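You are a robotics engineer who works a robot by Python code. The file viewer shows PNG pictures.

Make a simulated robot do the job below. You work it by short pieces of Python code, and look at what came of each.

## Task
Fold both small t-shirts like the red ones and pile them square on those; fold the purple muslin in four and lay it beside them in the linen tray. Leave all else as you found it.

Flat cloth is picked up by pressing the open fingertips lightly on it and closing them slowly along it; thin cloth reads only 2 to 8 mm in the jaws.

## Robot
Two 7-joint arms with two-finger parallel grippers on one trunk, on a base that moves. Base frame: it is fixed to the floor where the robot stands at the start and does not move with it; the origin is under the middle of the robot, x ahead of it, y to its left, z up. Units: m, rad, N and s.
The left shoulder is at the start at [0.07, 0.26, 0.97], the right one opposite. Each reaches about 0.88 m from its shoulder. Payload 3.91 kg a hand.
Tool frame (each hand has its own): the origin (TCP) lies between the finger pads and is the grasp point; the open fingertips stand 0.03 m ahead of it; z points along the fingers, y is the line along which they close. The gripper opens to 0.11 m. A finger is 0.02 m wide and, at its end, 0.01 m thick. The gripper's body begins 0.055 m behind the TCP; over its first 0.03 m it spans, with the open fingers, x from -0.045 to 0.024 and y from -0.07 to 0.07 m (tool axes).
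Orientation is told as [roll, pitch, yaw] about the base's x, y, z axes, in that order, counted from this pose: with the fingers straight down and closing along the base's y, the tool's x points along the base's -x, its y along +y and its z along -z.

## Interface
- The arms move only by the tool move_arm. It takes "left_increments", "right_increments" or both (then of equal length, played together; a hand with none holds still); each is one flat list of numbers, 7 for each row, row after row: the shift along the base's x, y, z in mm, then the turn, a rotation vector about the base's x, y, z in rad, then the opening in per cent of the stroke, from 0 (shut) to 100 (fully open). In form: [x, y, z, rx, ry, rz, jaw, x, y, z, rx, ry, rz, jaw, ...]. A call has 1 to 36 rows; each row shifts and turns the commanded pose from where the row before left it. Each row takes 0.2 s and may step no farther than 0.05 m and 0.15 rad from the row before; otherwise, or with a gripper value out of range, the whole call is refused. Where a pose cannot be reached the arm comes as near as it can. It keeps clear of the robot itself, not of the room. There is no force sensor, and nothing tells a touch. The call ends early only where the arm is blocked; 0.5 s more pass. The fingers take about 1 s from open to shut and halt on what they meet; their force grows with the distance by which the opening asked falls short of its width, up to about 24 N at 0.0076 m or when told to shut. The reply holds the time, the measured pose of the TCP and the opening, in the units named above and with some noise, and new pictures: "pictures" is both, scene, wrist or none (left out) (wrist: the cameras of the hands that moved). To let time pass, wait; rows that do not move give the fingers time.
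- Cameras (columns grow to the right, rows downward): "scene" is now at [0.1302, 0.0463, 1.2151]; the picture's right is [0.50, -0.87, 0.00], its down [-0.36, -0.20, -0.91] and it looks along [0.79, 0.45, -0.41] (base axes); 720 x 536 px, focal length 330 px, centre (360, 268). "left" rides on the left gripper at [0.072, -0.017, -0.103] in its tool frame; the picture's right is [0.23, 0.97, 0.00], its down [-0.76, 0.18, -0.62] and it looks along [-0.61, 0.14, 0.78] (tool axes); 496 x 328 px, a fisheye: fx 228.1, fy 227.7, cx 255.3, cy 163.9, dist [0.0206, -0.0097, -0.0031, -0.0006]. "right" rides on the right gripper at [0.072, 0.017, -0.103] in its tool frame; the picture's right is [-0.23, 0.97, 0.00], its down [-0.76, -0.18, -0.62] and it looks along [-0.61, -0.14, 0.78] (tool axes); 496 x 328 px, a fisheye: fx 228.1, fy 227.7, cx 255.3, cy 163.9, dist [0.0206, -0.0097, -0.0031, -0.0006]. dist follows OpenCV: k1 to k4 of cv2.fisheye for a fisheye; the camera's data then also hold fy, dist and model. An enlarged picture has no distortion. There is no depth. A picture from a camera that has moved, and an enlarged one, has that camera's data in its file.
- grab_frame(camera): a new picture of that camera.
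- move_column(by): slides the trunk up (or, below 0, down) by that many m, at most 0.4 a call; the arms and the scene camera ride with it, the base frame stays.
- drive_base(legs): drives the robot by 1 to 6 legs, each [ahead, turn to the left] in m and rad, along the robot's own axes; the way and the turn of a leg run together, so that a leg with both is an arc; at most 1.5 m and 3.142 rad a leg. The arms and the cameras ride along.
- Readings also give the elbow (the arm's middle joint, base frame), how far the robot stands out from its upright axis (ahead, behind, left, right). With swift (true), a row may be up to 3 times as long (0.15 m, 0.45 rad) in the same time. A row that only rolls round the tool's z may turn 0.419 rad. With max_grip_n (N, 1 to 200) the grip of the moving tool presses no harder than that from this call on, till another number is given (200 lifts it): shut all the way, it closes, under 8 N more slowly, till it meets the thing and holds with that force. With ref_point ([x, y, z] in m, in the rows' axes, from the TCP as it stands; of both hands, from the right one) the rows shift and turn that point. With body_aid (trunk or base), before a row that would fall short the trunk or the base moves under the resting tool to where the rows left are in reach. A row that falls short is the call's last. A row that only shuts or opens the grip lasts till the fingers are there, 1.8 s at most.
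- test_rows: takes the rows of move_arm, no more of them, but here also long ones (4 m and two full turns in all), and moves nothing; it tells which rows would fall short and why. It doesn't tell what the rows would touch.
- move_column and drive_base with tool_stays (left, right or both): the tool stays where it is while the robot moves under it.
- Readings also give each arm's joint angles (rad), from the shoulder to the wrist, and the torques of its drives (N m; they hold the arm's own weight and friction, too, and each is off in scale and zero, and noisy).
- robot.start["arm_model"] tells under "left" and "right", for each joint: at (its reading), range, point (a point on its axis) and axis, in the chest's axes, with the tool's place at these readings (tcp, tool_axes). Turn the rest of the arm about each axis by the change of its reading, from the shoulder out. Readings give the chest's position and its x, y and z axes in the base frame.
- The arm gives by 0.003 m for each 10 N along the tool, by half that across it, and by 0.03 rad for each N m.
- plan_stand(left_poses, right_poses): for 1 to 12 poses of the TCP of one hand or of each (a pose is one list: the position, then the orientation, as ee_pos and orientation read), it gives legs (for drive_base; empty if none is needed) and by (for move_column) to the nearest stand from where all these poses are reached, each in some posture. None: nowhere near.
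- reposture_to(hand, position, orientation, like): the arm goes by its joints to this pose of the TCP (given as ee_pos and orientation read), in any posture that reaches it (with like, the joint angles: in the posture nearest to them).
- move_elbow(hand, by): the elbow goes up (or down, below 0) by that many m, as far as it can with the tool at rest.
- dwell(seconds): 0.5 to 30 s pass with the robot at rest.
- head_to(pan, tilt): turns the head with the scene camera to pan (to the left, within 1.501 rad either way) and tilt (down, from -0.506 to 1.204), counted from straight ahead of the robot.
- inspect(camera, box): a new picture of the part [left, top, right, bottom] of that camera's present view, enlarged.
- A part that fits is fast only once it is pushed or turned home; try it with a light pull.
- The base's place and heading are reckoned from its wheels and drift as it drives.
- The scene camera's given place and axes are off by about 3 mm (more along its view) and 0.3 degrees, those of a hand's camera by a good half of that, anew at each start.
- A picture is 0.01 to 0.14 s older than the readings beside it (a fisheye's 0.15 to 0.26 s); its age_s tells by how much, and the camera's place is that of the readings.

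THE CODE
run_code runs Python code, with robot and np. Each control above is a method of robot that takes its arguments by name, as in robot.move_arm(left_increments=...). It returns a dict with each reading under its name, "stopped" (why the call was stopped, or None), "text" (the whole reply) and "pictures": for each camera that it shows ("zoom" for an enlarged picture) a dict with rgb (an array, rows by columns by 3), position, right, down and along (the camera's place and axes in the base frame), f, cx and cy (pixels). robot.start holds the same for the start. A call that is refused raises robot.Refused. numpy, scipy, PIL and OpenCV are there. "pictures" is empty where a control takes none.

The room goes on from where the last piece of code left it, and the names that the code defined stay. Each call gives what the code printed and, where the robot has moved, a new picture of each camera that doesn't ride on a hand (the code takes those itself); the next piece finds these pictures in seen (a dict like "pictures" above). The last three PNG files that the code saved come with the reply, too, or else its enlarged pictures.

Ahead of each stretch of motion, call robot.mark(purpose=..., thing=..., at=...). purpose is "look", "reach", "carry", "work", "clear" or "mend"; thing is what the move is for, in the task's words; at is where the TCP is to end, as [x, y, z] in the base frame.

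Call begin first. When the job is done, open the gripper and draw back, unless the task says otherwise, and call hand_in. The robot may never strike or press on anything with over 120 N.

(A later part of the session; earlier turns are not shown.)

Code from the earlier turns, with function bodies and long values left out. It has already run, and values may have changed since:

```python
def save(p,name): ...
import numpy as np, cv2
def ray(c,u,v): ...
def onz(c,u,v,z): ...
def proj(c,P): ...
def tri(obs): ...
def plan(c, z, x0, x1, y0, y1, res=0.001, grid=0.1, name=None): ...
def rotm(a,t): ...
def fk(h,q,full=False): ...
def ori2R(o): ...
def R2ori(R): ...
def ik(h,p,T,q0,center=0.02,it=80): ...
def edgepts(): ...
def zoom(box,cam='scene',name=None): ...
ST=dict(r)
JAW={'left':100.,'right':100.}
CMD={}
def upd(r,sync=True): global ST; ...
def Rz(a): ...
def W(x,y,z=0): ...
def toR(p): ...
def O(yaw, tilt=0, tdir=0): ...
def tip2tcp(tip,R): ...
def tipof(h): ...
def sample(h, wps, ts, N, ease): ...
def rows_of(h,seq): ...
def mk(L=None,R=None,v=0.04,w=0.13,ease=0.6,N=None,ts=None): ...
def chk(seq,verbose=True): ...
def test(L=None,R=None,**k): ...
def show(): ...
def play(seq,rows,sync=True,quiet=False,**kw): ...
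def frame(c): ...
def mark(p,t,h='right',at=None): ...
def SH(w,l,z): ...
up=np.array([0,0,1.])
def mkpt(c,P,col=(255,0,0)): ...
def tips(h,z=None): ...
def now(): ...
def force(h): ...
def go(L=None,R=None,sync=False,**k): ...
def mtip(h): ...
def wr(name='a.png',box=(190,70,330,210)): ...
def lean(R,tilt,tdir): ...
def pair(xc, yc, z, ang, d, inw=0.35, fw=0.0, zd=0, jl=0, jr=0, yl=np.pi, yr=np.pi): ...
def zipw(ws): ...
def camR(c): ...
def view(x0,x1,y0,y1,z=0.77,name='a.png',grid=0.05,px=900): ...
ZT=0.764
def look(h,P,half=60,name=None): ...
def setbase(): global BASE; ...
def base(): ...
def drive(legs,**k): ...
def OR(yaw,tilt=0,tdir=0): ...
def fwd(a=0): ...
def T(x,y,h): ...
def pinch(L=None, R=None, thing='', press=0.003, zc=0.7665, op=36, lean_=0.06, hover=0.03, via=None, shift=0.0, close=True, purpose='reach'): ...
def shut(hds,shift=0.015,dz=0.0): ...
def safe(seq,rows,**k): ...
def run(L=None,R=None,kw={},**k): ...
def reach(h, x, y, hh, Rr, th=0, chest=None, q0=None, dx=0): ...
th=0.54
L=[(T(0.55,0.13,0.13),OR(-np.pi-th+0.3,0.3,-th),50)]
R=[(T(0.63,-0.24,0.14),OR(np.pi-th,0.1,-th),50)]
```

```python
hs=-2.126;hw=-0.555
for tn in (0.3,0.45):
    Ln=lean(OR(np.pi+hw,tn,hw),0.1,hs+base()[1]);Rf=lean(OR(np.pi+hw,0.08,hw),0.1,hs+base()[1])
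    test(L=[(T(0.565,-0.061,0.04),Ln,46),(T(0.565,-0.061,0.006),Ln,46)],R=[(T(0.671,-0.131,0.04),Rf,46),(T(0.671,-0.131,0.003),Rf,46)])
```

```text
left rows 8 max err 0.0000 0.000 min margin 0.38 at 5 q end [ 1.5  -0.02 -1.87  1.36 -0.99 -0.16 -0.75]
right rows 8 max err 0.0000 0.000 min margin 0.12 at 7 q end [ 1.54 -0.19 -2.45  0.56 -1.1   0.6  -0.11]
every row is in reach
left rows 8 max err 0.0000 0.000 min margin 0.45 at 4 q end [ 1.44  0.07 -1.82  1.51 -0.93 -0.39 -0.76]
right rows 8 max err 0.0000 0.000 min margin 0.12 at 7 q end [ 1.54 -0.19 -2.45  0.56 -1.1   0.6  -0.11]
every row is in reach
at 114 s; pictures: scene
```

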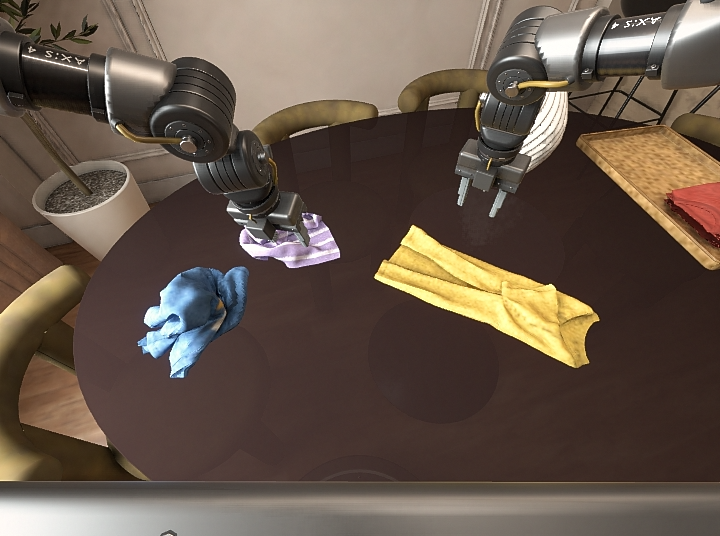

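```python
from scipy.spatial import cKDTree
def boxpts(x0,x1,y0,y1,z0,z1,d=0.012):
    g=[np.linspace(a,b,max(2,int((b-a)/d)+1)) for a,b in((x0,x1),(y0,y1),(z0,z1))];return np.stack(np.meshgrid(*g),-1).reshape(-1,3)
def cyl(r,z0,z1): return np.array([[r*np.cos(a),r*np.sin(a),z] for a in np.arange(0,6.28,0.25) for z in np.arange(z0,z1+1e-6,0.012)])
def handpts(h,j):
    g=0.055*j/100;s=-1 if h=='left' else 1
    return np.vstack([boxpts(-.01,.01,g,g+.011,0,.03),boxpts(-.01,.01,-g-.011,-g,0,.03),boxpts(-.011,.011,g,g+.018,-.055,0),boxpts(-.011,.011,-g-.018,-g,-.055,0),boxpts(-.024,.024,-.07,.07,-.085,-.055),boxpts(-.033,.033,-.072,.072,-.115,-.08),boxpts(-.062,-.02,-.022,.022,-.11,-.07),boxpts(.055,.105,s*.017-.022,s*.017+.022,-.135,-.09),boxpts(.04,.08,-.01,.01,-.145,-.12),cyl(.048,-.17,-.115),cyl(.06,-.25,-.17)])
def armpts(h,q):
    pp,TT,pts,ax=fk(h,q,True);out=[]
    for a,b,r in((pts[1],pts[3],.065),(pts[3],pts[4],.05),(pts[4],pts[5],.055)):
        out+=[(a+(b-a)*t,r) for t in np.linspace(0,1,8)]
    return out
def clear(seq):
    N=len(next(iter(seq.values())));m=9;zmin=9;c,a=base();A=Rz(-a);q={h:np.array(ST[h+'_joint angles']) for h in('left','right')};ma=9
    for i in range(N):
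        P={};S={}
        for h in('left','right'):
            p,R,j=seq[h][i] if h in seq else (*CMD[h],JAW[h])
            P[h]=handpts(h,j)@R.T+p;q[h]=ik(h,A@(p-c),A@R,q[h],it=12)[0];S[h]=[(A.T@x+c,r) for x,r in armpts(h,q[h])]
            loc=handpts(h,j);zmin=min(zmin,P[h][loc[:,2]<-0.05][:,2].min())
        tl,tr=cKDTree(P['left']),cKDTree(P['right'])
        m=min(m,tl.query(P['right'])[0].min())
        ma=min(ma,min(tl.query(x)[0]-r for x,r in S['right']),min(tr.query(x)[0]-r for x,r in S['left']),min(np.linalg.norm(x-y)-r-s for x,r in S['left'] for y,s in S['right']))
    print('hand gap %.3f arm gap %.3f lowest body z %.3f'%(m,ma,zmin));return min(m,ma),zmin
def safe(seq,rows,**k):
    res=chk(seq)
    for h,o in res.items():
        if o[:,0].max()>0.002 or o[:,1].max()>0.02: raise RuntimeError('reach '+h)
    g,z=clear(seq)
    if g<0.008 or z<ZT+0.012: raise RuntimeError('clearance')
    return play(seq,rows,sync=False,**k)
Ln=lean(OR(np.pi+hw,0.47,hw),0.1,hs+base()[1]);Rf=lean(OR(np.pi+hw,0.11,hw),0.1,hs+base()[1])
mark('reach','yellow t-shirt',at=T(0.671,-0.131,0.03))
run(L=[(T(0.565,-0.061,0.045),Ln,46),(T(0.565,-0.061,0.0065),Ln,46)],R=[(T(0.671,-0.131,0.045),Rf,46),(T(0.671,-0.131,0.003),Rf,46)],ease=0.8,v=0.03)
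show();wr(box=(170,60,350,240))
```

```text
left rows 11 max err 0.0000 0.000 min margin 0.45 at 1 q end [ 1.41  0.08 -1.78  1.52 -0.94 -0.43 -0.78]
right rows 11 max err 0.0000 0.000 min margin 0.21 at 10 q end [ 1.54 -0.17 -2.36  0.59 -1.14  0.49 -0.14]
hand gap 0.022 arm gap 0.026 lowest body z 0.828
t 116.4 err mm {'left': [-2.7, -0.6, 2.0], 'right': [-2.2, 0.9, 2.8]}
left tip [1.1835 0.1431 0.7724] robot [ 0.5624 -0.0601] ori [0.105, 0.466, 3.082] grip 0.0504 q [ 1.61 -0.   -2.12  1.56 -0.69 -0.3  -0.57]
right tip [1.3097 0.1261 0.7698] robot [ 0.6693 -0.1293] ori [0.102, 0.11, 3.037] grip 0.0505 q [ 1.54 -0.17 -2.37  0.6  -1.14  0.49 -0.12]
at 116 s; pictures: scene, a.png
```

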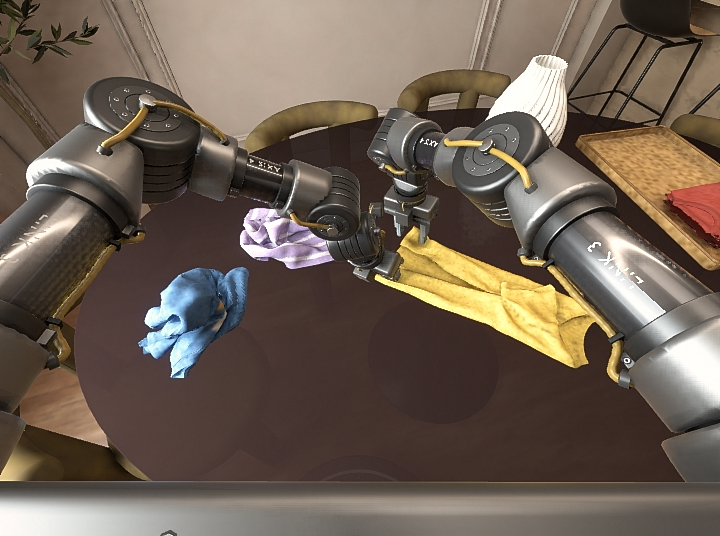

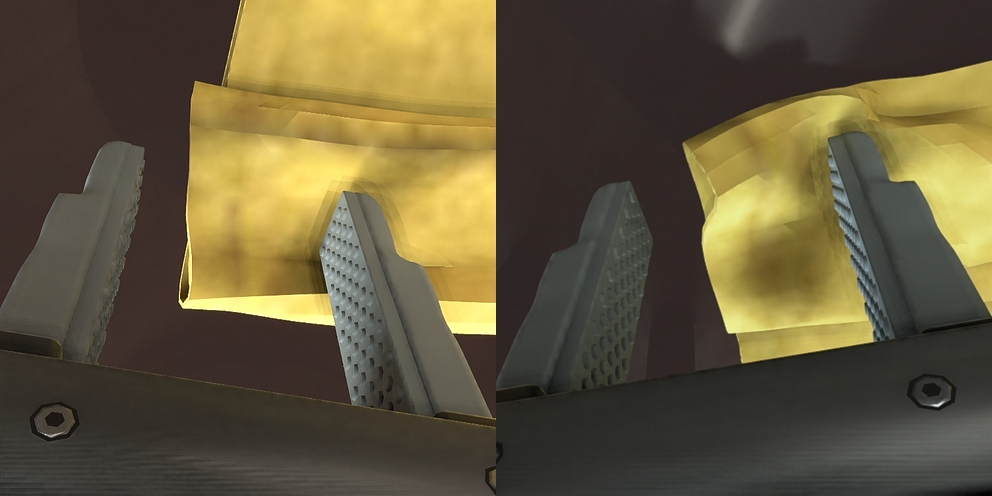

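```python
B={}
for h in('left','right'):
    t=tipof(h)-0.0012*up;R_=lean(CMD[h][1],0.045,hs+base()[1]);d=0.016*fwd(hs)
    B[h[0].upper()]=[(t,R_,44),(t+0.15*d,R_,33),(t+d+0.001*up,R_,0),(t+d+0.0015*up,R_,0)]
go(**B,ts=[0,1,2.5,6,7],ease=0);show();wr(box=(170,60,350,240))
```

```text
t 118.2 err mm {'left': [-0.6, -2.5, 2.4], 'right': [-0.8, -0.9, 2.4]}
left tip [1.1841 0.125  0.7734] robot [ 0.5552 -0.0767] ori [0.162, 0.474, 3.098] grip 0.0043 q [ 1.59 -0.   -2.1   1.56 -0.66 -0.3  -0.58]
right tip [1.3094 0.1086 0.7697] robot [ 0.6616 -0.145 ] ori [0.14, 0.109, 3.043] grip 0.0061 q [ 1.55 -0.15 -2.34  0.63 -1.18  0.45 -0.15]
at 118 s; pictures: scene, a.png
```

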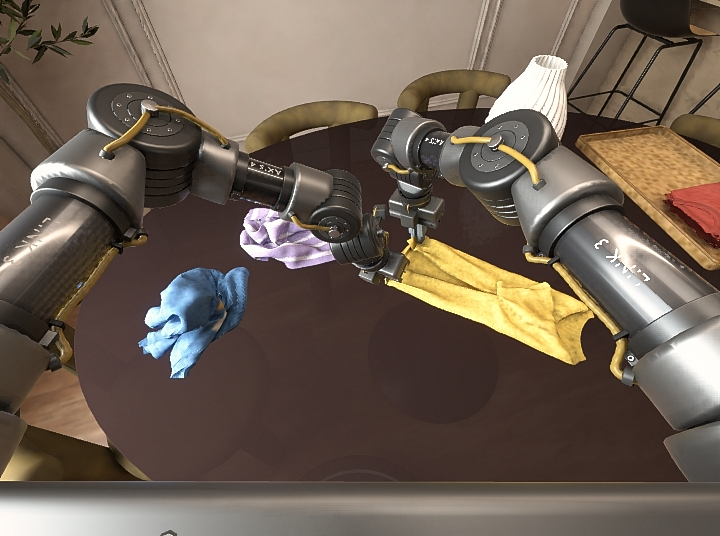

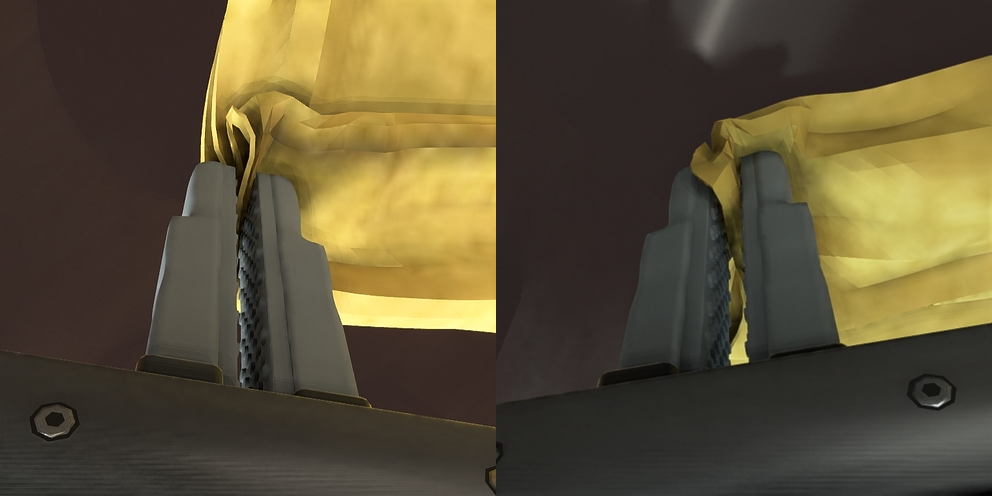

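```python
mark('work','yellow t-shirt',at=tipof('right')+0.06*up)
run(L=[(tipof('left')+0.035*up,CMD['left'][1],0)],R=[(tipof('right')+0.035*up,CMD['right'][1],0)],v=0.015);show()
wr(box=(170,40,350,220));zoom([350,200,470,310],name='b.png');
```

```text
left rows 3 max err 0.0000 0.000 min margin 0.44 at 0 q end [ 1.51  0.07 -1.81  1.58 -0.92 -0.36 -0.67]
right rows 3 max err 0.0000 0.000 min margin 0.23 at 0 q end [ 1.63 -0.13 -2.32  0.71 -1.22  0.47 -0.13]
hand gap 0.023 arm gap 0.027 lowest body z 0.835
t 119.5 err mm {'left': [0.8, 0.4, -0.9], 'right': [-0.1, -0.3, 0.3]}
left tip [1.1854 0.1279 0.805 ] robot [ 0.5576 -0.0747] ori [0.161, 0.471, 3.096] grip 0.0042 q [ 1.65  0.01 -2.06  1.6  -0.71 -0.27 -0.55]
right tip [1.31   0.1092 0.8026] robot [ 0.6624 -0.1448] ori [0.142, 0.107, 3.043] grip 0.0045 q [ 1.61 -0.13 -2.3   0.69 -1.23  0.45 -0.15]
at 120 s; pictures: scene, a.png, b.png
```

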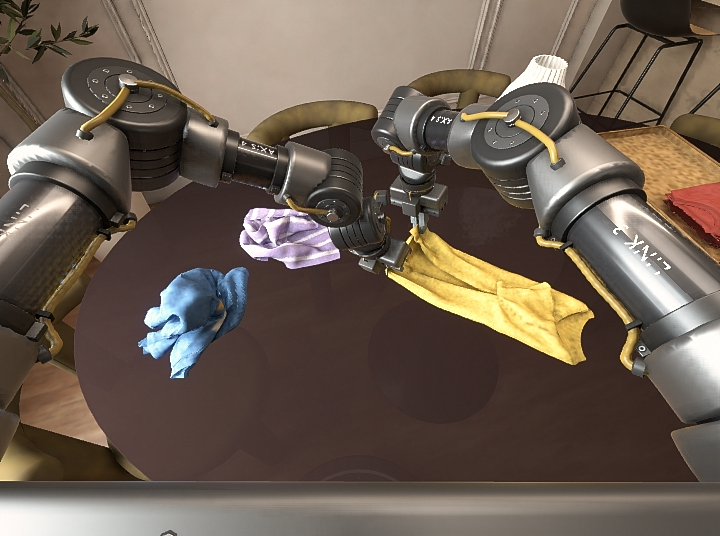

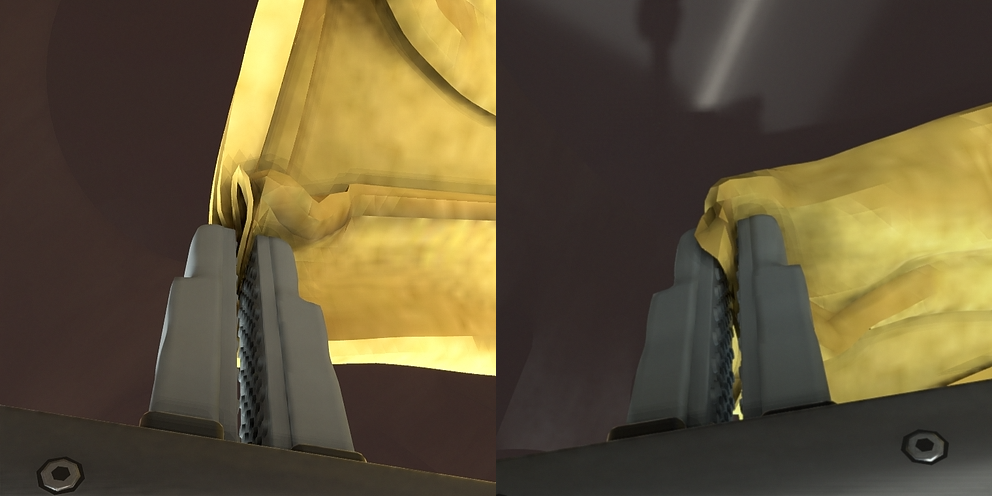

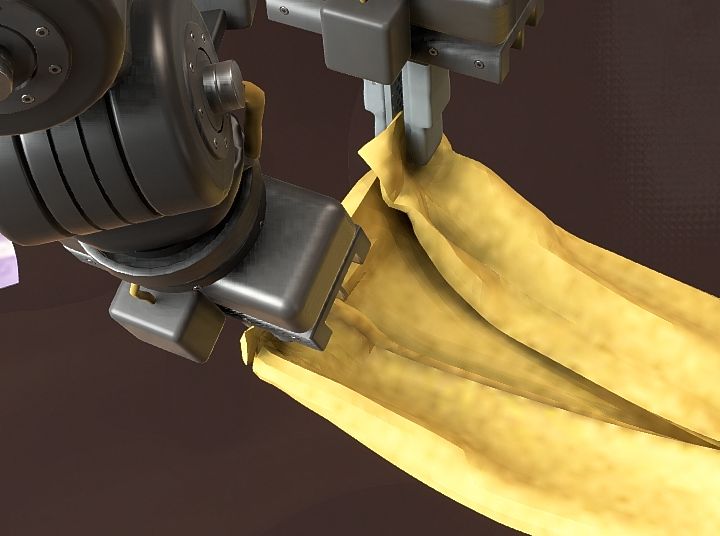

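```python
ES=fwd(hs);EW=fwd(hw);HS=hs+base()[1];HW=hw+base()[1]
mid0=(tipof('left')+tipof('right'))/2;mid0[2]=0
def hp(s,w,h,d=0.115,pl=0.1,pr=0.1,tn=0.55,tf=0.13,j=0):
    c=mid0+s*ES+w*EW+(ZT+h)*up
    return (c-EW*d/2,lean(O(np.pi+HW,tn,HW),pl,HS),j),(c+EW*d/2,lean(O(np.pi+HW,tf,HW),pr,HS),j)
ws=[hp(0.005,-0.004,0.10,0.12,0.1,0.05,0.52,0.12),hp(0.01,-0.012,0.175,0.115,0.1,-0.25)]
mark('work','yellow t-shirt',at=ws[-1][1][0])
run(**zipw(ws),v=0.025);show()
V=view(0.3,0.8,-0.5,0.1,name='b.png');wr('c.png',box=(100,0,420,320))
```

```text
left rows 6 max err 0.0000 0.000 min margin 0.44 at 0 q end [ 1.83  0.05 -1.79  1.78 -1.02 -0.26 -0.38]
right rows 6 max err 0.0000 0.000 min margin 0.24 at 0 q end [ 1.91  0.34 -1.99  1.49 -1.06  0.18  0.19]
hand gap 0.021 arm gap 0.029 lowest body z 0.874
t 121.2 err mm {'left': [1.1, -2.2, 1.5], 'right': [-2.3, -1.5, 0.8]}
left tip [1.1783 0.1143 0.9405] robot [ 0.5454 -0.0839] ori [0.116, 0.549, 3.09] grip 0.0042 q [ 1.92  0.02 -1.92  1.79 -0.89 -0.22 -0.33]
right tip [1.2892 0.1017 0.9398] robot [ 0.6403 -0.1426] ori [-0.252, 0.132, 2.996] grip 0.0043 q [ 1.86  0.36 -1.88  1.48 -1.15  0.13  0.16]
at 123 s; pictures: scene, b.png, c.png
```

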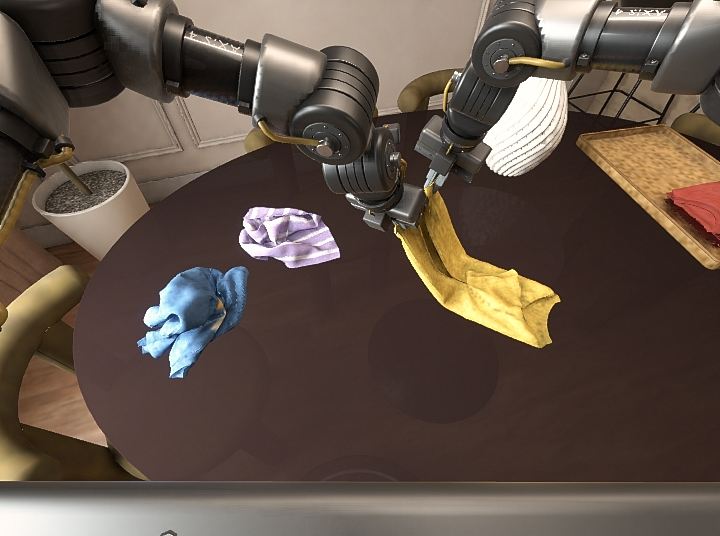

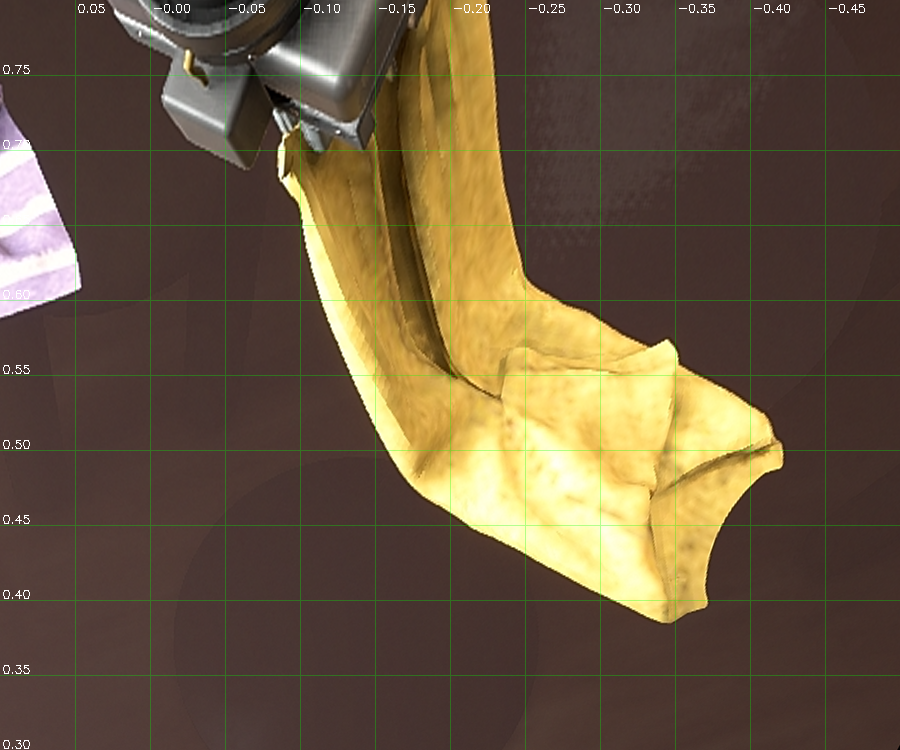

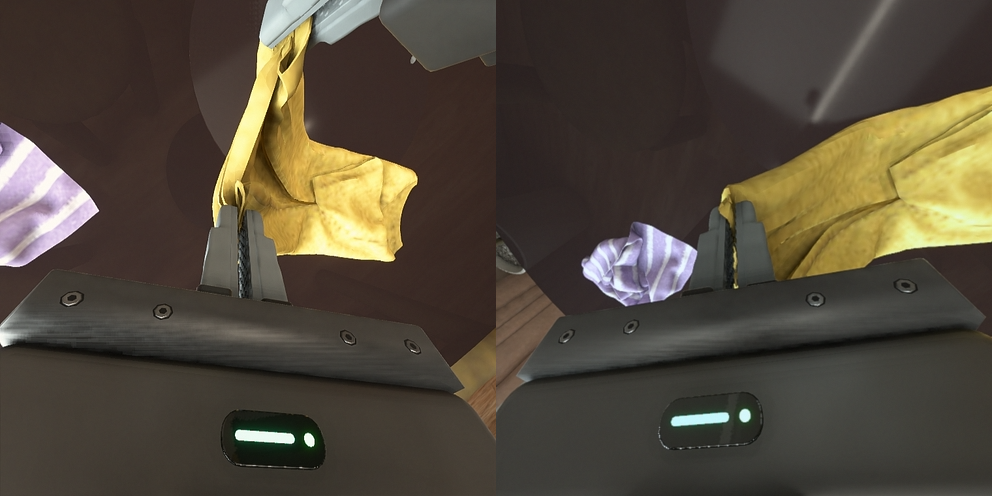

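```python
def reachw(h,w,th=0,dx=0,dz=0):
    c,a=base();A=Rz(-a-th);p=A@(tip2tcp(w[0],w[1])-c-dx*fwd()-dz*up)
    q,ep,er,mg=ik(h,p,A@w[1],np.array(ST[h+'_joint angles']),it=60)
    return ('%.2f e%.2f'%(mg,q[3]) if ep<1e-3 and er<0.01 else '    -     ')
for s,pl,pr in((0.08,0.3,-0.4),(0.10,0.4,-0.45),(0.10,0.5,-0.55)):
    w=hp(s,0.0,0.185,0.115,pl,pr);print(s,[(t,reachw('left',w[0],t),reachw('right',w[1],t)) for t in(0,-0.25,-0.5,-0.58)])
for pl,pr in((0.1,-0.4),(-0.1,-0.4),(-0.3,-0.4)):
    w=hp(0.283,0.01,0.035,0.115,pl,pr);print(pl,[(t,reachw('left',w[0],t),reachw('right',w[1],t)) for t in(-0.5,-0.58,-0.66)])
```

```text
0.08 [(0, '0.40 e1.72', '0.43 e1.74'), (-0.25, '0.51 e2.00', '0.48 e1.42'), (-0.5, '0.26 e2.26', '0.26 e0.98'), (-0.58, '0.17 e2.34', '0.11 e0.81')]
0.1 [(0, '0.41 e1.73', '0.45 e1.81'), (-0.25, '0.52 e1.99', '0.50 e1.50'), (-0.5, '0.26 e2.25', '0.37 e1.11'), (-0.58, '0.18 e2.34', '0.23 e0.95')]
0.1 [(0, '0.47 e1.74', '0.49 e1.85'), (-0.25, '0.51 e2.00', '0.54 e1.56'), (-0.5, '0.25 e2.26', '0.45 e1.18'), (-0.58, '0.17 e2.34', '0.31 e1.03')]
0.1 [(-0.5, '0.19 e1.62', '0.55 e1.31'), (-0.58, '0.25 e1.71', '0.54 e1.18'), (-0.66, '0.28 e1.80', '0.48 e1.03')]
-0.1 [(-0.5, '0.03 e1.48', '0.55 e1.31'), (-0.58, '0.09 e1.58', '0.54 e1.18'), (-0.66, '0.14 e1.67', '0.48 e1.03')]
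-0.3 [(-0.5, '    -     ', '0.55 e1.31'), (-0.58, '    -     ', '0.54 e1.18'), (-0.66, '0.00 e1.51', '0.48 e1.03')]
at 123 s; pictures: none, as the robot has not moved
```

```python
ws=[hp(0.10,-0.002,0.188,0.115,0.3,-0.45)]
mark('work','yellow t-shirt',at=ws[-1][1][0])
run(**zipw(ws),v=0.025)
r=drive([[0,-0.55]],tool_stays='both');show()
print({h:((CMD[h][0]-r[h+'_ee_pos'])*1000).round(1).tolist() for h in CMD})
V=view(0.4,0.8,-0.2,0.3,name='b.png');wr('c.png',box=(100,0,420,320))
```

```text
left rows 4 max err 0.0000 0.000 min margin 0.35 at 3 q end [ 1.8  -0.05 -1.73  1.72 -0.93 -0.24 -0.28]
right rows 4 max err 0.0000 0.000 min margin 0.38 at 0 q end [ 1.88  0.74 -1.86  1.82 -1.    0.03  0.12]
hand gap 0.037 arm gap 0.057 lowest body z 0.989
t 123.8 err mm {'left': [-0.8, -1.4, 0.7], 'right': [1.3, -1.9, -0.6]}
t 129.6 base [0.6498, -0.0425, -0.1] (array([ 0.6494, -0.0432,  1.1594]), np.float64(-0.10046464846246382))
left tip [1.1759 0.031  0.952 ] robot [0.5164 0.1266] ori [0.349, 0.524, -3.069] grip 0.0042 q [ 1.99  0.5  -1.98  2.3  -1.01 -0.45  0.24]
right tip [1.2912 0.0181 0.9502] robot [0.6324 0.1254] ori [-0.452, 0.116, 2.98] grip 0.0043 q [ 1.78 -0.12 -1.83  1.02 -0.95  0.35 -0.23]
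{'left': [0.9, -5.0, 0.0], 'right': [-0.4, -5.3, 1.8]}
at 130 s; pictures: scene, b.png, c.png
```

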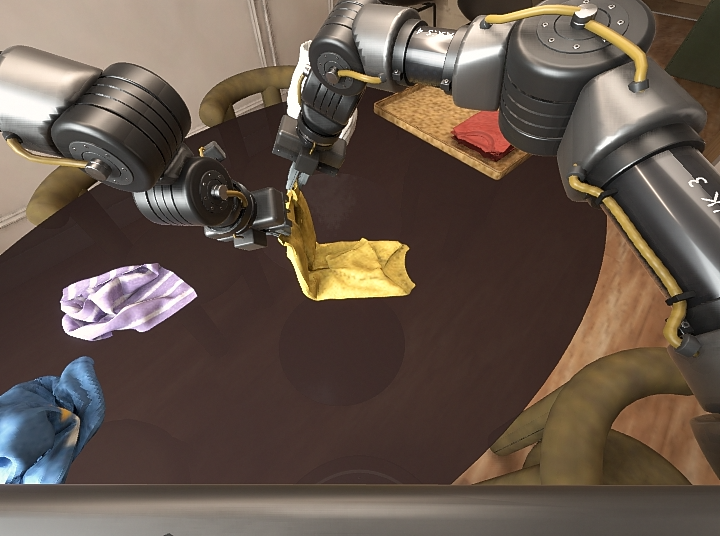

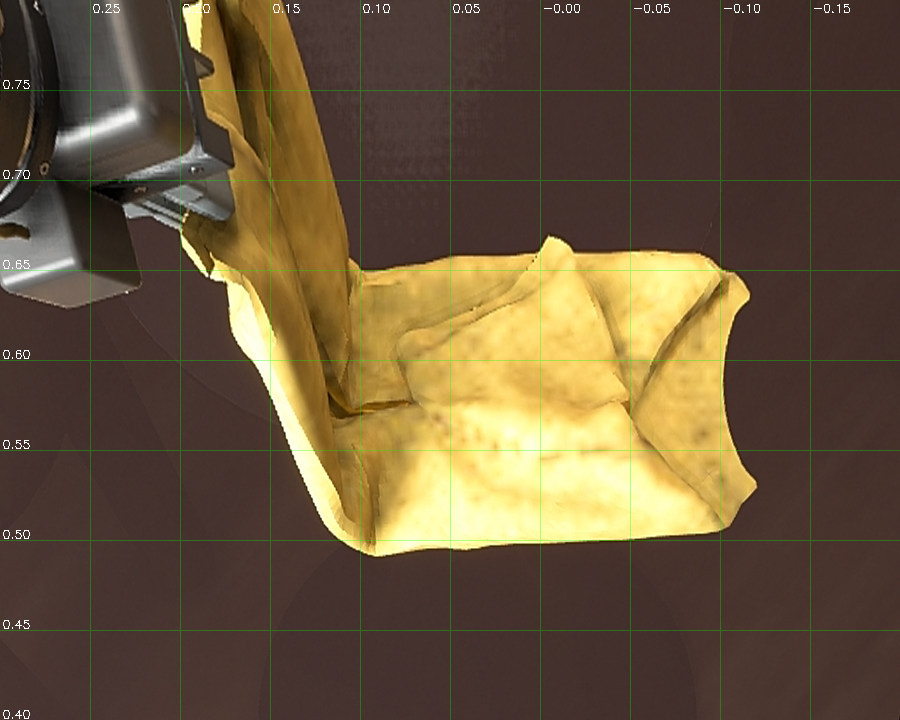

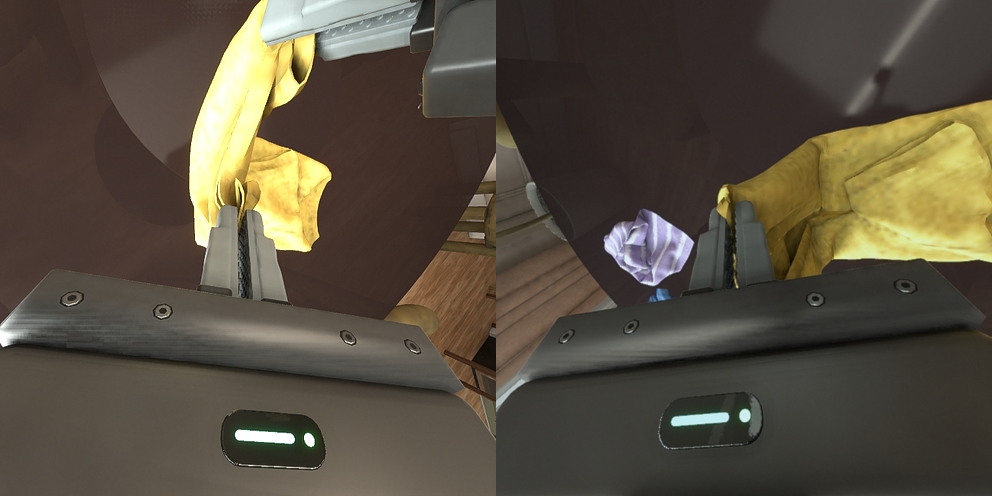

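```python
upd(ST,True)
ES=fwd(-np.pi/2+0.02);EW=fwd(0.02);HS=base()[1]-np.pi/2+0.02;HW=base()[1]+0.02
mid0=W(0.577,0.0,0)
ws=[hp(-0.055,0,0.18,0.115,0.2,-0.45),hp(0.015,0,0.14,0.115,0.15,-0.4),hp(0.060,0,0.085,0.115,0.1,-0.35),hp(0.076,0,0.036,0.115,0.08,-0.3)]
mark('work','yellow t-shirt',at=ws[-1][1][0])
run(**zipw(ws),v=0.025);show()
V=view(0.4,0.8,-0.2,0.3,name='b.png');wr('c.png',box=(100,0,420,320))
```

```text
left rows 12 max err 0.0000 0.000 min margin 0.14 at 11 q end [ 1.63 -0.26 -2.02  1.62 -1.22 -0.51  0.37]
right rows 12 max err 0.0000 0.000 min margin 0.32 at 0 q end [ 1.55  0.26 -1.85  1.26 -0.97  0.12 -0.53]
hand gap 0.037 arm gap 0.052 lowest body z 0.851
t 132.4 err mm {'left': [1.0, -2.0, 3.1], 'right': [-0.4, -0.5, 0.2]}
left tip [ 1.1611 -0.1742  0.8031] robot [ 0.5223 -0.079 ] ori [0.096, 0.549, 3.113] grip 0.0039 q [ 1.68 -0.28 -2.07  1.62 -1.16 -0.47  0.39]
right tip [ 1.2743 -0.1819  0.8002] robot [ 0.6357 -0.0754] ori [-0.303, 0.124, 3.022] grip 0.0043 q [ 1.61  0.24 -1.98  1.28 -0.86  0.18 -0.45]
at 132 s; pictures: scene, b.png, c.png
```

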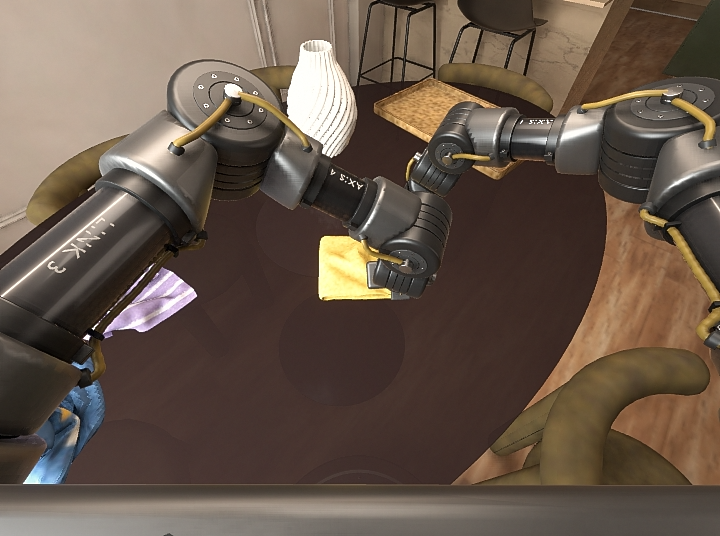

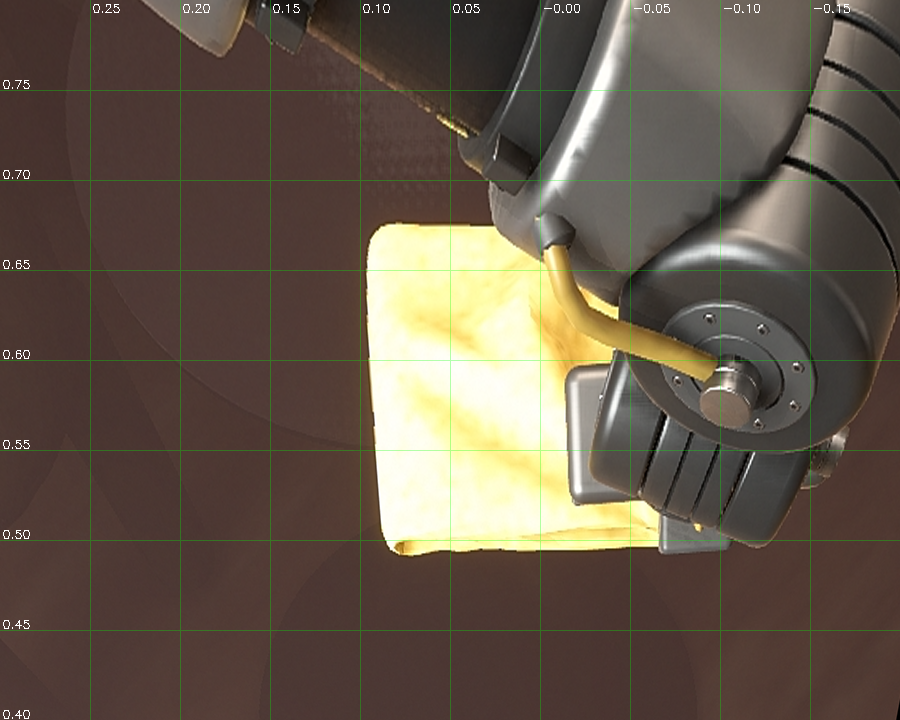

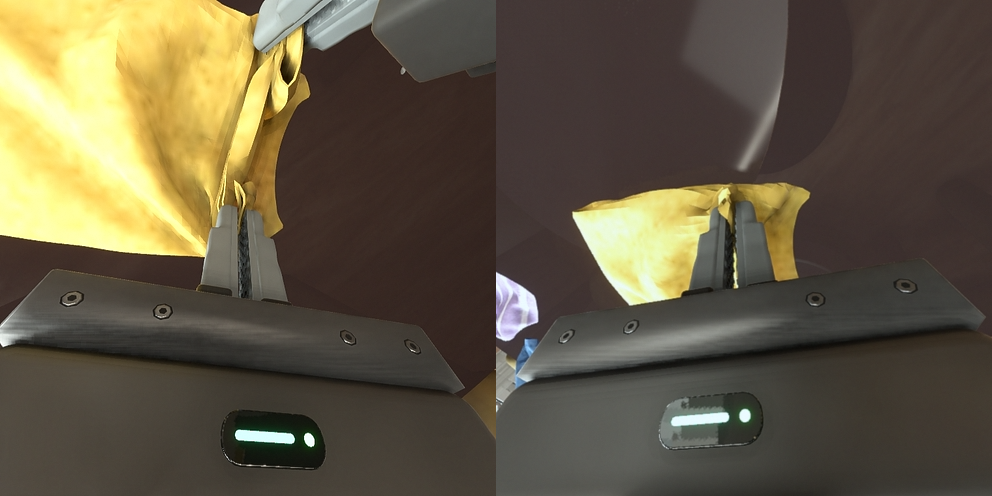

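```python
a,b=wr('a.png',box=(190,20,340,170))
a0=zoom((100,0,420,320),'left');b0=zoom((100,0,420,320),'right')
for c,u,v in((a0,282,228),(a0,310,78),(b0,314,192)): print(toR(onz(c,u,v,0.767)))
```

```text
[ 0.5272 -0.1258  0.767 ]
[ 0.6473 -0.1194  0.767 ]
[ 0.6379 -0.1218  0.767 ]
at 132 s; pictures: a.png
```

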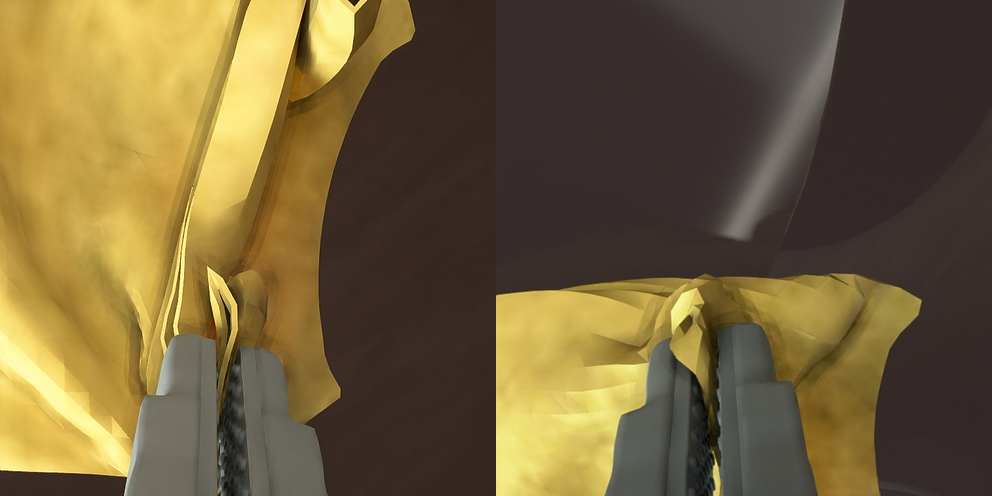

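```python
w1=hp(0.082,0,0.031,0.115,0.08,-0.3,j=20);w2=hp(0.115,0,0.042,0.115,0.15,-0.3,j=28);w3=hp(0.11,0,0.09,0.125,0.2,-0.3,j=35)
L=[w1[0],w2[0],w3[0],(T(0.48,0.20,0.16),OR(-2.6,0.2,0),45)]
R=[w1[1],w2[1],w3[1],(T(0.60,-0.26,0.15),OR(2.8,0.1,0),45)]
mark('clear','yellow t-shirt',at=R[-1][0])
run(L,R,ts=[0,2.5,5,7,15],ease=0.2);show()
V=view(0.42,0.74,-0.2,0.18,z=0.78,name='b.png');zoom([300,215,440,320],name='a.png');
```

```text
left rows 17 max err 0.0000 0.000 min margin 0.12 at 4 q end [ 2.07  0.48 -2.1   2.19 -1.11  0.01  0.61]
right rows 17 max err 0.0000 0.000 min margin 0.32 at 16 q end [ 1.96  0.48 -2.13  1.57 -1.15  0.25 -0.15]
hand gap 0.036 arm gap 0.052 lowest body z 0.846
t 136.7 err mm {'left': [-2.3, -2.6, 1.8], 'right': [-0.7, -0.4, 0.8]}
left tip [1.1449 0.1052 0.9258] robot [0.4781 0.1973] ori [0.104, 0.176, -2.691] grip 0.0497 q [ 2.    0.5  -1.97  2.19 -1.22 -0.    0.62]
right tip [ 1.2196 -0.3625  0.9149] robot [ 0.5994 -0.2605] ori [-0.033, 0.095, 2.702] grip 0.0493 q [ 1.9   0.5  -2.02  1.56 -1.24  0.21 -0.19]
at 137 s; pictures: scene, b.png, a.png
```

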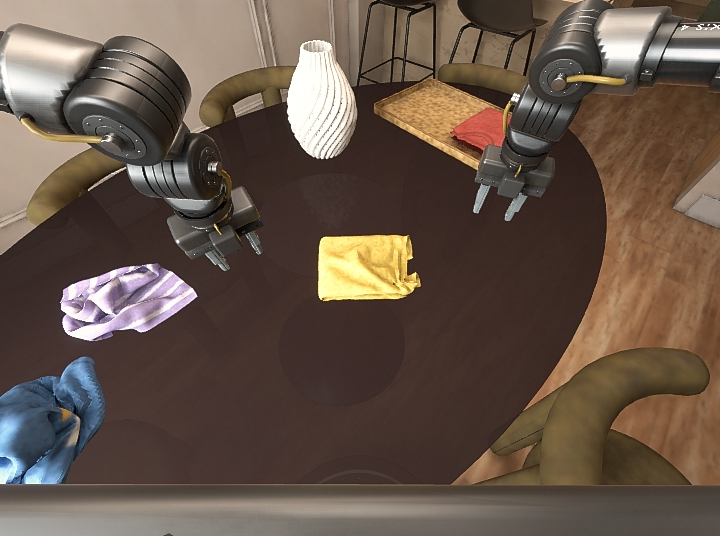

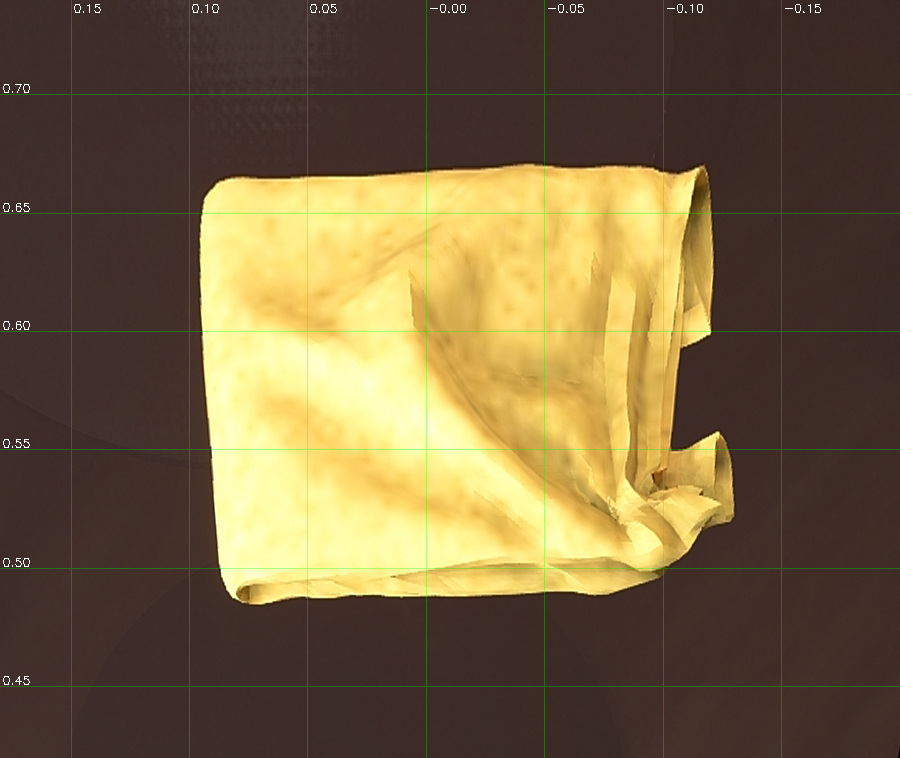

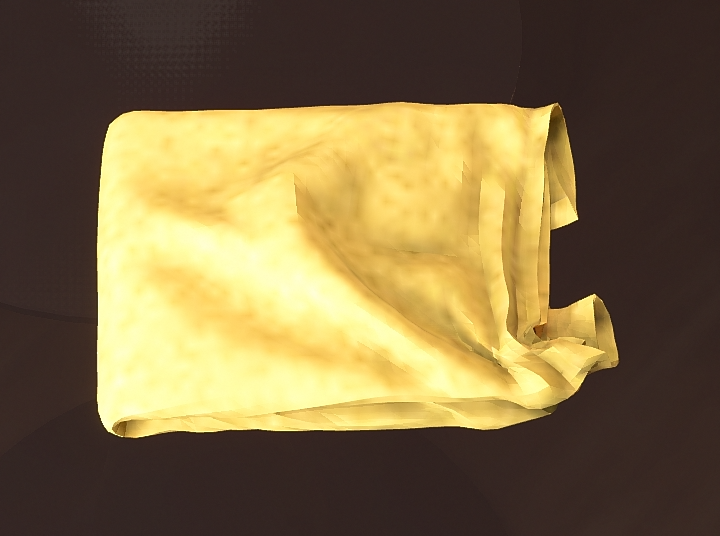

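```python
Rp=OR(np.pi+0.03,0.05,0)
mark('carry','yellow t-shirt',at=T(0.577,-0.005,0.05))
run(R=[(T(0.577,-0.005,0.07),Rp,70),(T(0.577,-0.005,0.026),Rp,70)],ease=0.7,v=0.035)
for hh in (0.021,0.017,0.014):
    go(R=[(T(0.577,-0.005,hh),Rp,70)],N=1);print(hh,mtip('right')[2],ST['right_joint torques'])
    if mtip('right')[2]-(ZT+hh)>0.0015: break
zoom((130,20,390,280),'right','a.png');
```

```text
right rows 12 max err 0.0000 0.000 min margin 0.29 at 11 q end [ 1.65 -0.11 -2.07  1.18 -1.11  0.21 -0.27]
hand gap 0.088 arm gap 0.094 lowest body z 0.874
t 139.8 err mm {'right': [-1.0, -2.3, -1.5]}
t 140.5 err mm {'right': [-1.1, -0.5, 0.2]}
0.021 0.785242259948158 [26.98, 1.7, 3.6, -2.94, 0.07, -0.22, -0.07]
t 141.2 err mm {'right': [-1.6, -0.9, -0.8]}
0.017 0.7802380315116737 [26.69, 0.04, 3.39, -3.04, 0.03, -0.28, -0.02]
t 141.8 err mm {'right': [-1.1, -0.8, 0.3]}
0.014 0.77833924623186 [26.52, 0.46, 3.28, -2.46, 0.03, -0.35, -0.08]
at 142 s; pictures: scene, a.png
```

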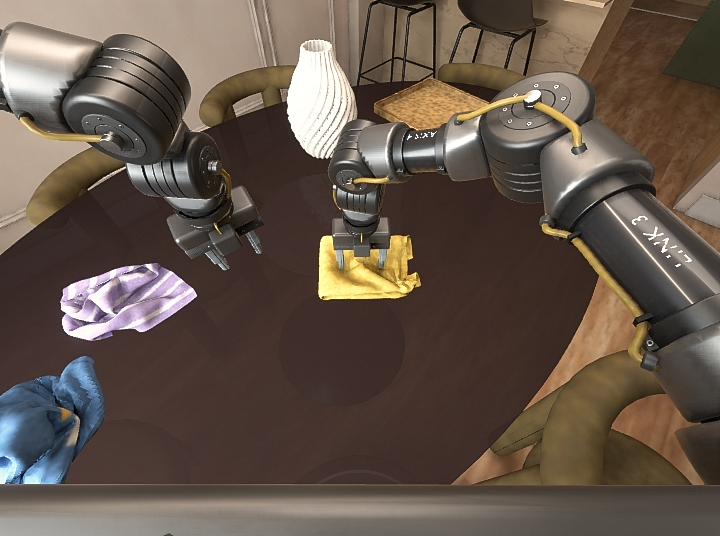

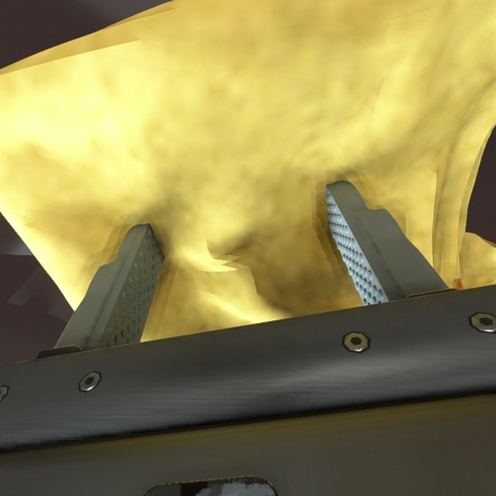

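```python
mark('carry','yellow t-shirt',at=T(0.66,-0.39,0.045))
run(R=[(T(0.578,-0.010,0.0125),Rp,70),(T(0.592,-0.065,0.0125),OR(np.pi-0.04,0.05,0),70)],v=0.015);show()
V=view(0.42,0.76,-0.25,0.15,z=0.78,name='b.png');zoom((130,20,390,280),'right','a.png');
```

```text
right rows 5 max err 0.0000 0.000 min margin 0.31 at 0 q end [ 1.62  0.03 -2.05  1.22 -1.12  0.15 -0.3 ]
hand gap 0.107 arm gap 0.103 lowest body z 0.860
t 143.7 err mm {'right': [-1.2, 1.8, 1.8]}
left tip [1.1449 0.1049 0.926 ] robot [0.4781 0.1971] ori [0.105, 0.176, -2.691] grip 0.0497 q [ 2.    0.5  -1.97  2.19 -1.22 -0.    0.62]
right tip [ 1.2308 -0.1654  0.7783] robot [ 0.5908 -0.0633] ori [-0.004, 0.054, 2.998] grip 0.0765 q [ 1.63  0.02 -2.06  1.24 -1.1   0.16 -0.27]
at 144 s; pictures: scene, b.png, a.png
```

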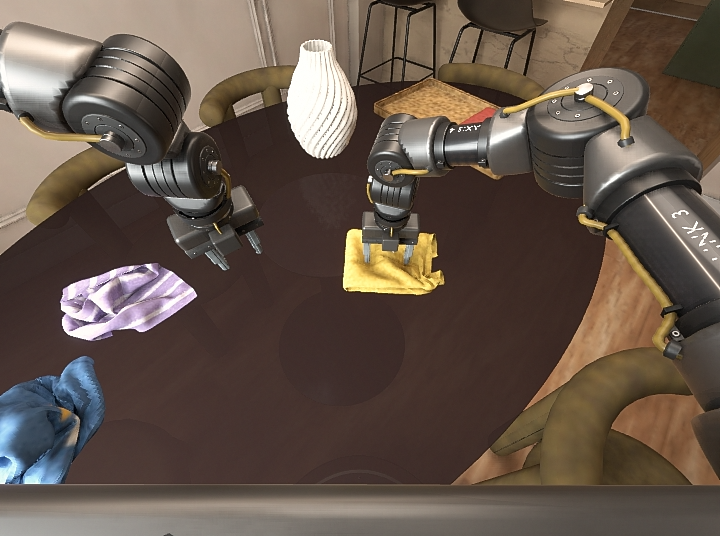

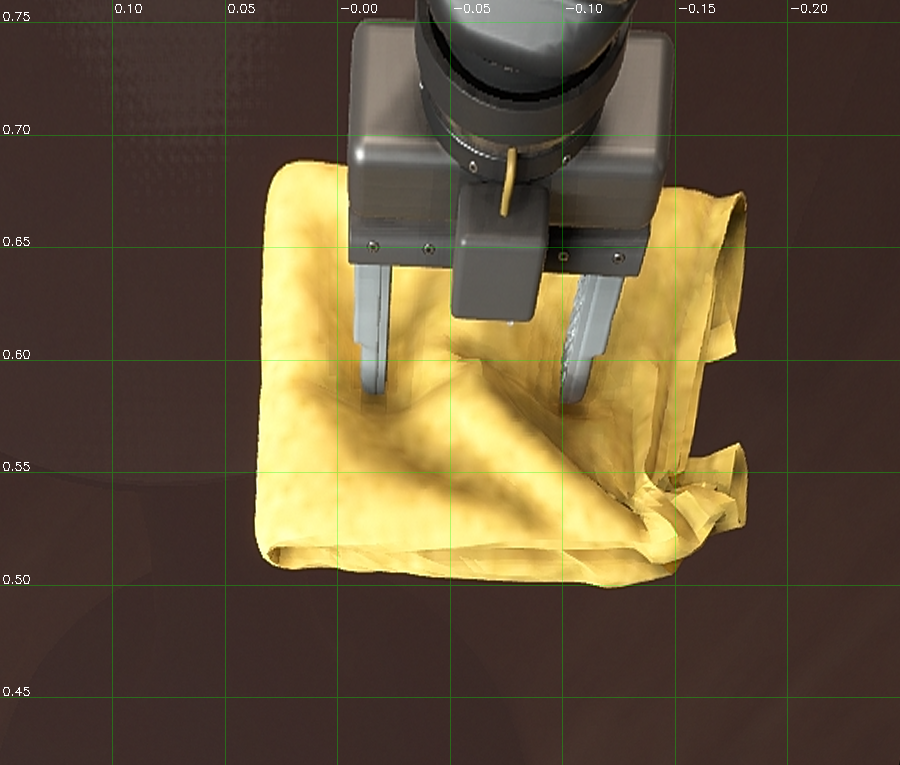

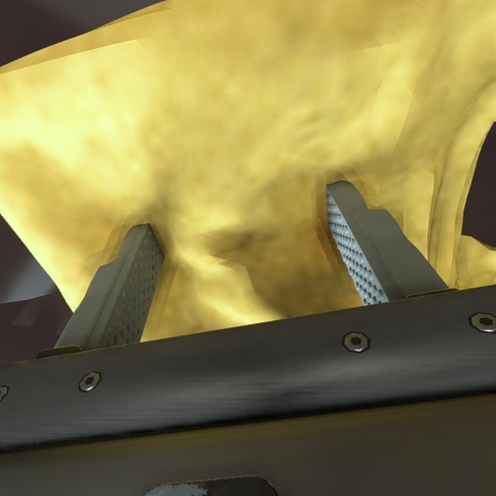

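```python
s=frame('scene');print([toR(onz(s,u,v,ZT))[:2].round(3).tolist() for u,v in((607,230),(596,290),(566,360),(510,428),(452,484))])
R=[(T(0.63,-0.22,0.013),OR(np.pi-0.25,0.08,-0.25),70),(T(0.675,-0.385,0.0135),OR(np.pi-0.5,0.14,-0.5),70)]
mark('carry','yellow t-shirt',at=R[-1][0])
run(R=R,v=0.03,ease=0.5)
mark('clear','yellow t-shirt',at=T(0.50,-0.25,0.22))
run(R=[(T(0.675,-0.385,0.06),OR(np.pi-0.5,0.14,-0.5),70),(T(0.50,-0.27,0.2),OR(np.pi-0.5,0.0,0),60)],L=[(tipof('left')+0.02*up,CMD['left'][1],50),(T(0.46,0.30,0.26),OR(-2.3),60)],v=0.04,ease=0.4)
V=view(0.45,0.95,-0.6,-0.15,z=0.775,name='b.png')
```

```text
[[0.701, -0.619], [0.521, -0.513], [0.363, -0.388], [0.246, -0.25], [0.167, -0.141]]
right rows 12 max err 0.0000 0.000 min margin 0.34 at 11 q end [ 1.56  0.48 -2.01  0.92 -1.12  0.14 -0.57]
hand gap 0.174 arm gap 0.171 lowest body z 0.858
t 146.6 err mm {'right': [-0.5, 2.0, 0.9]}
left rows 9 max err 0.0000 0.000 min margin 0.24 at 8 q end [ 2.37  0.68 -2.2   2.06 -1.22  0.49  0.54]
right rows 9 max err 0.0000 0.000 min margin 0.24 at 4 q end [ 2.16  0.59 -2.16  1.94 -1.18  0.37  0.2 ]
hand gap 0.419 arm gap 0.390 lowest body z 0.884
t 149.4 err mm {'left': [1.9, -0.2, 0.5], 'right': [1.0, 1.4, 1.0]}
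at 149 s; pictures: scene, b.png
```

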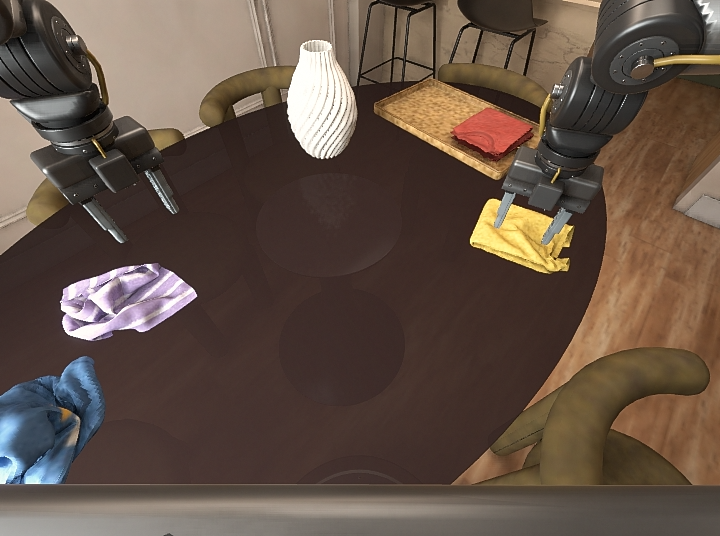

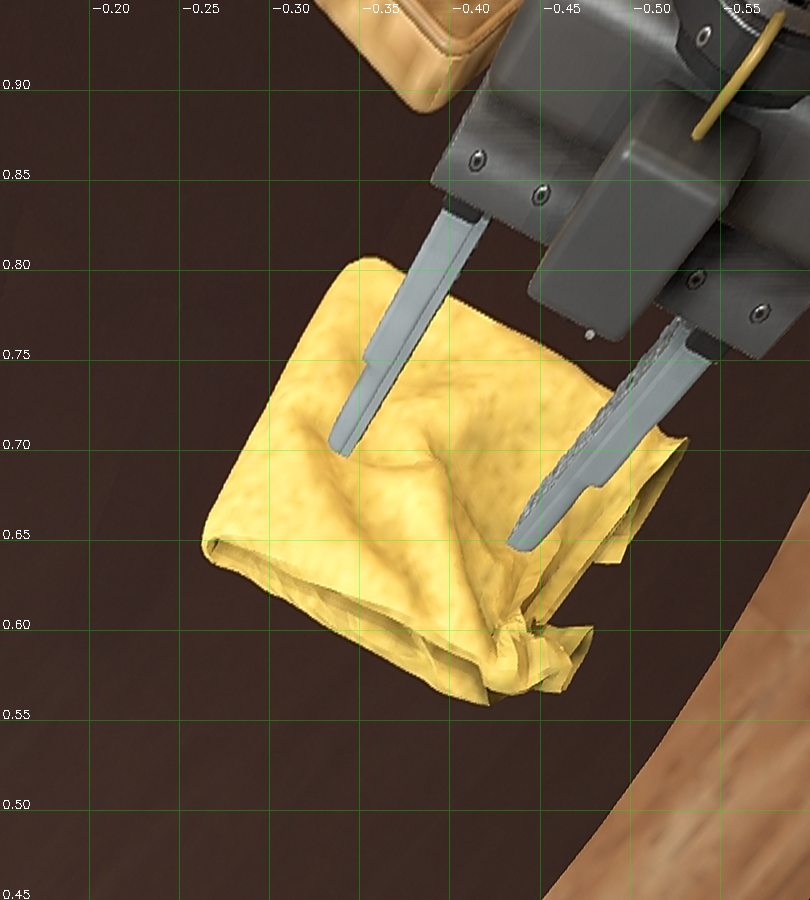

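```python
mark('look','blue t-shirt',at=CMD['left'][0])
r=robot.head_to(pan=0.85,tilt=0.95);upd(r,False);S=r['pictures']['scene']
Bc=np.array([0.93,0.47,0.80]);u,v=proj(S,Bc);print(u,v,toR(Bc))
ZB1=zoom([u-95,v-70,u+95,v+71],name='a.png')
ZB2=look('left',Bc,70,'b.png')
```

```text
257.6379108873747 250.49304138567803 [0.2277 0.5387 0.8   ]
at 151 s; pictures: scene, a.png, b.png
```

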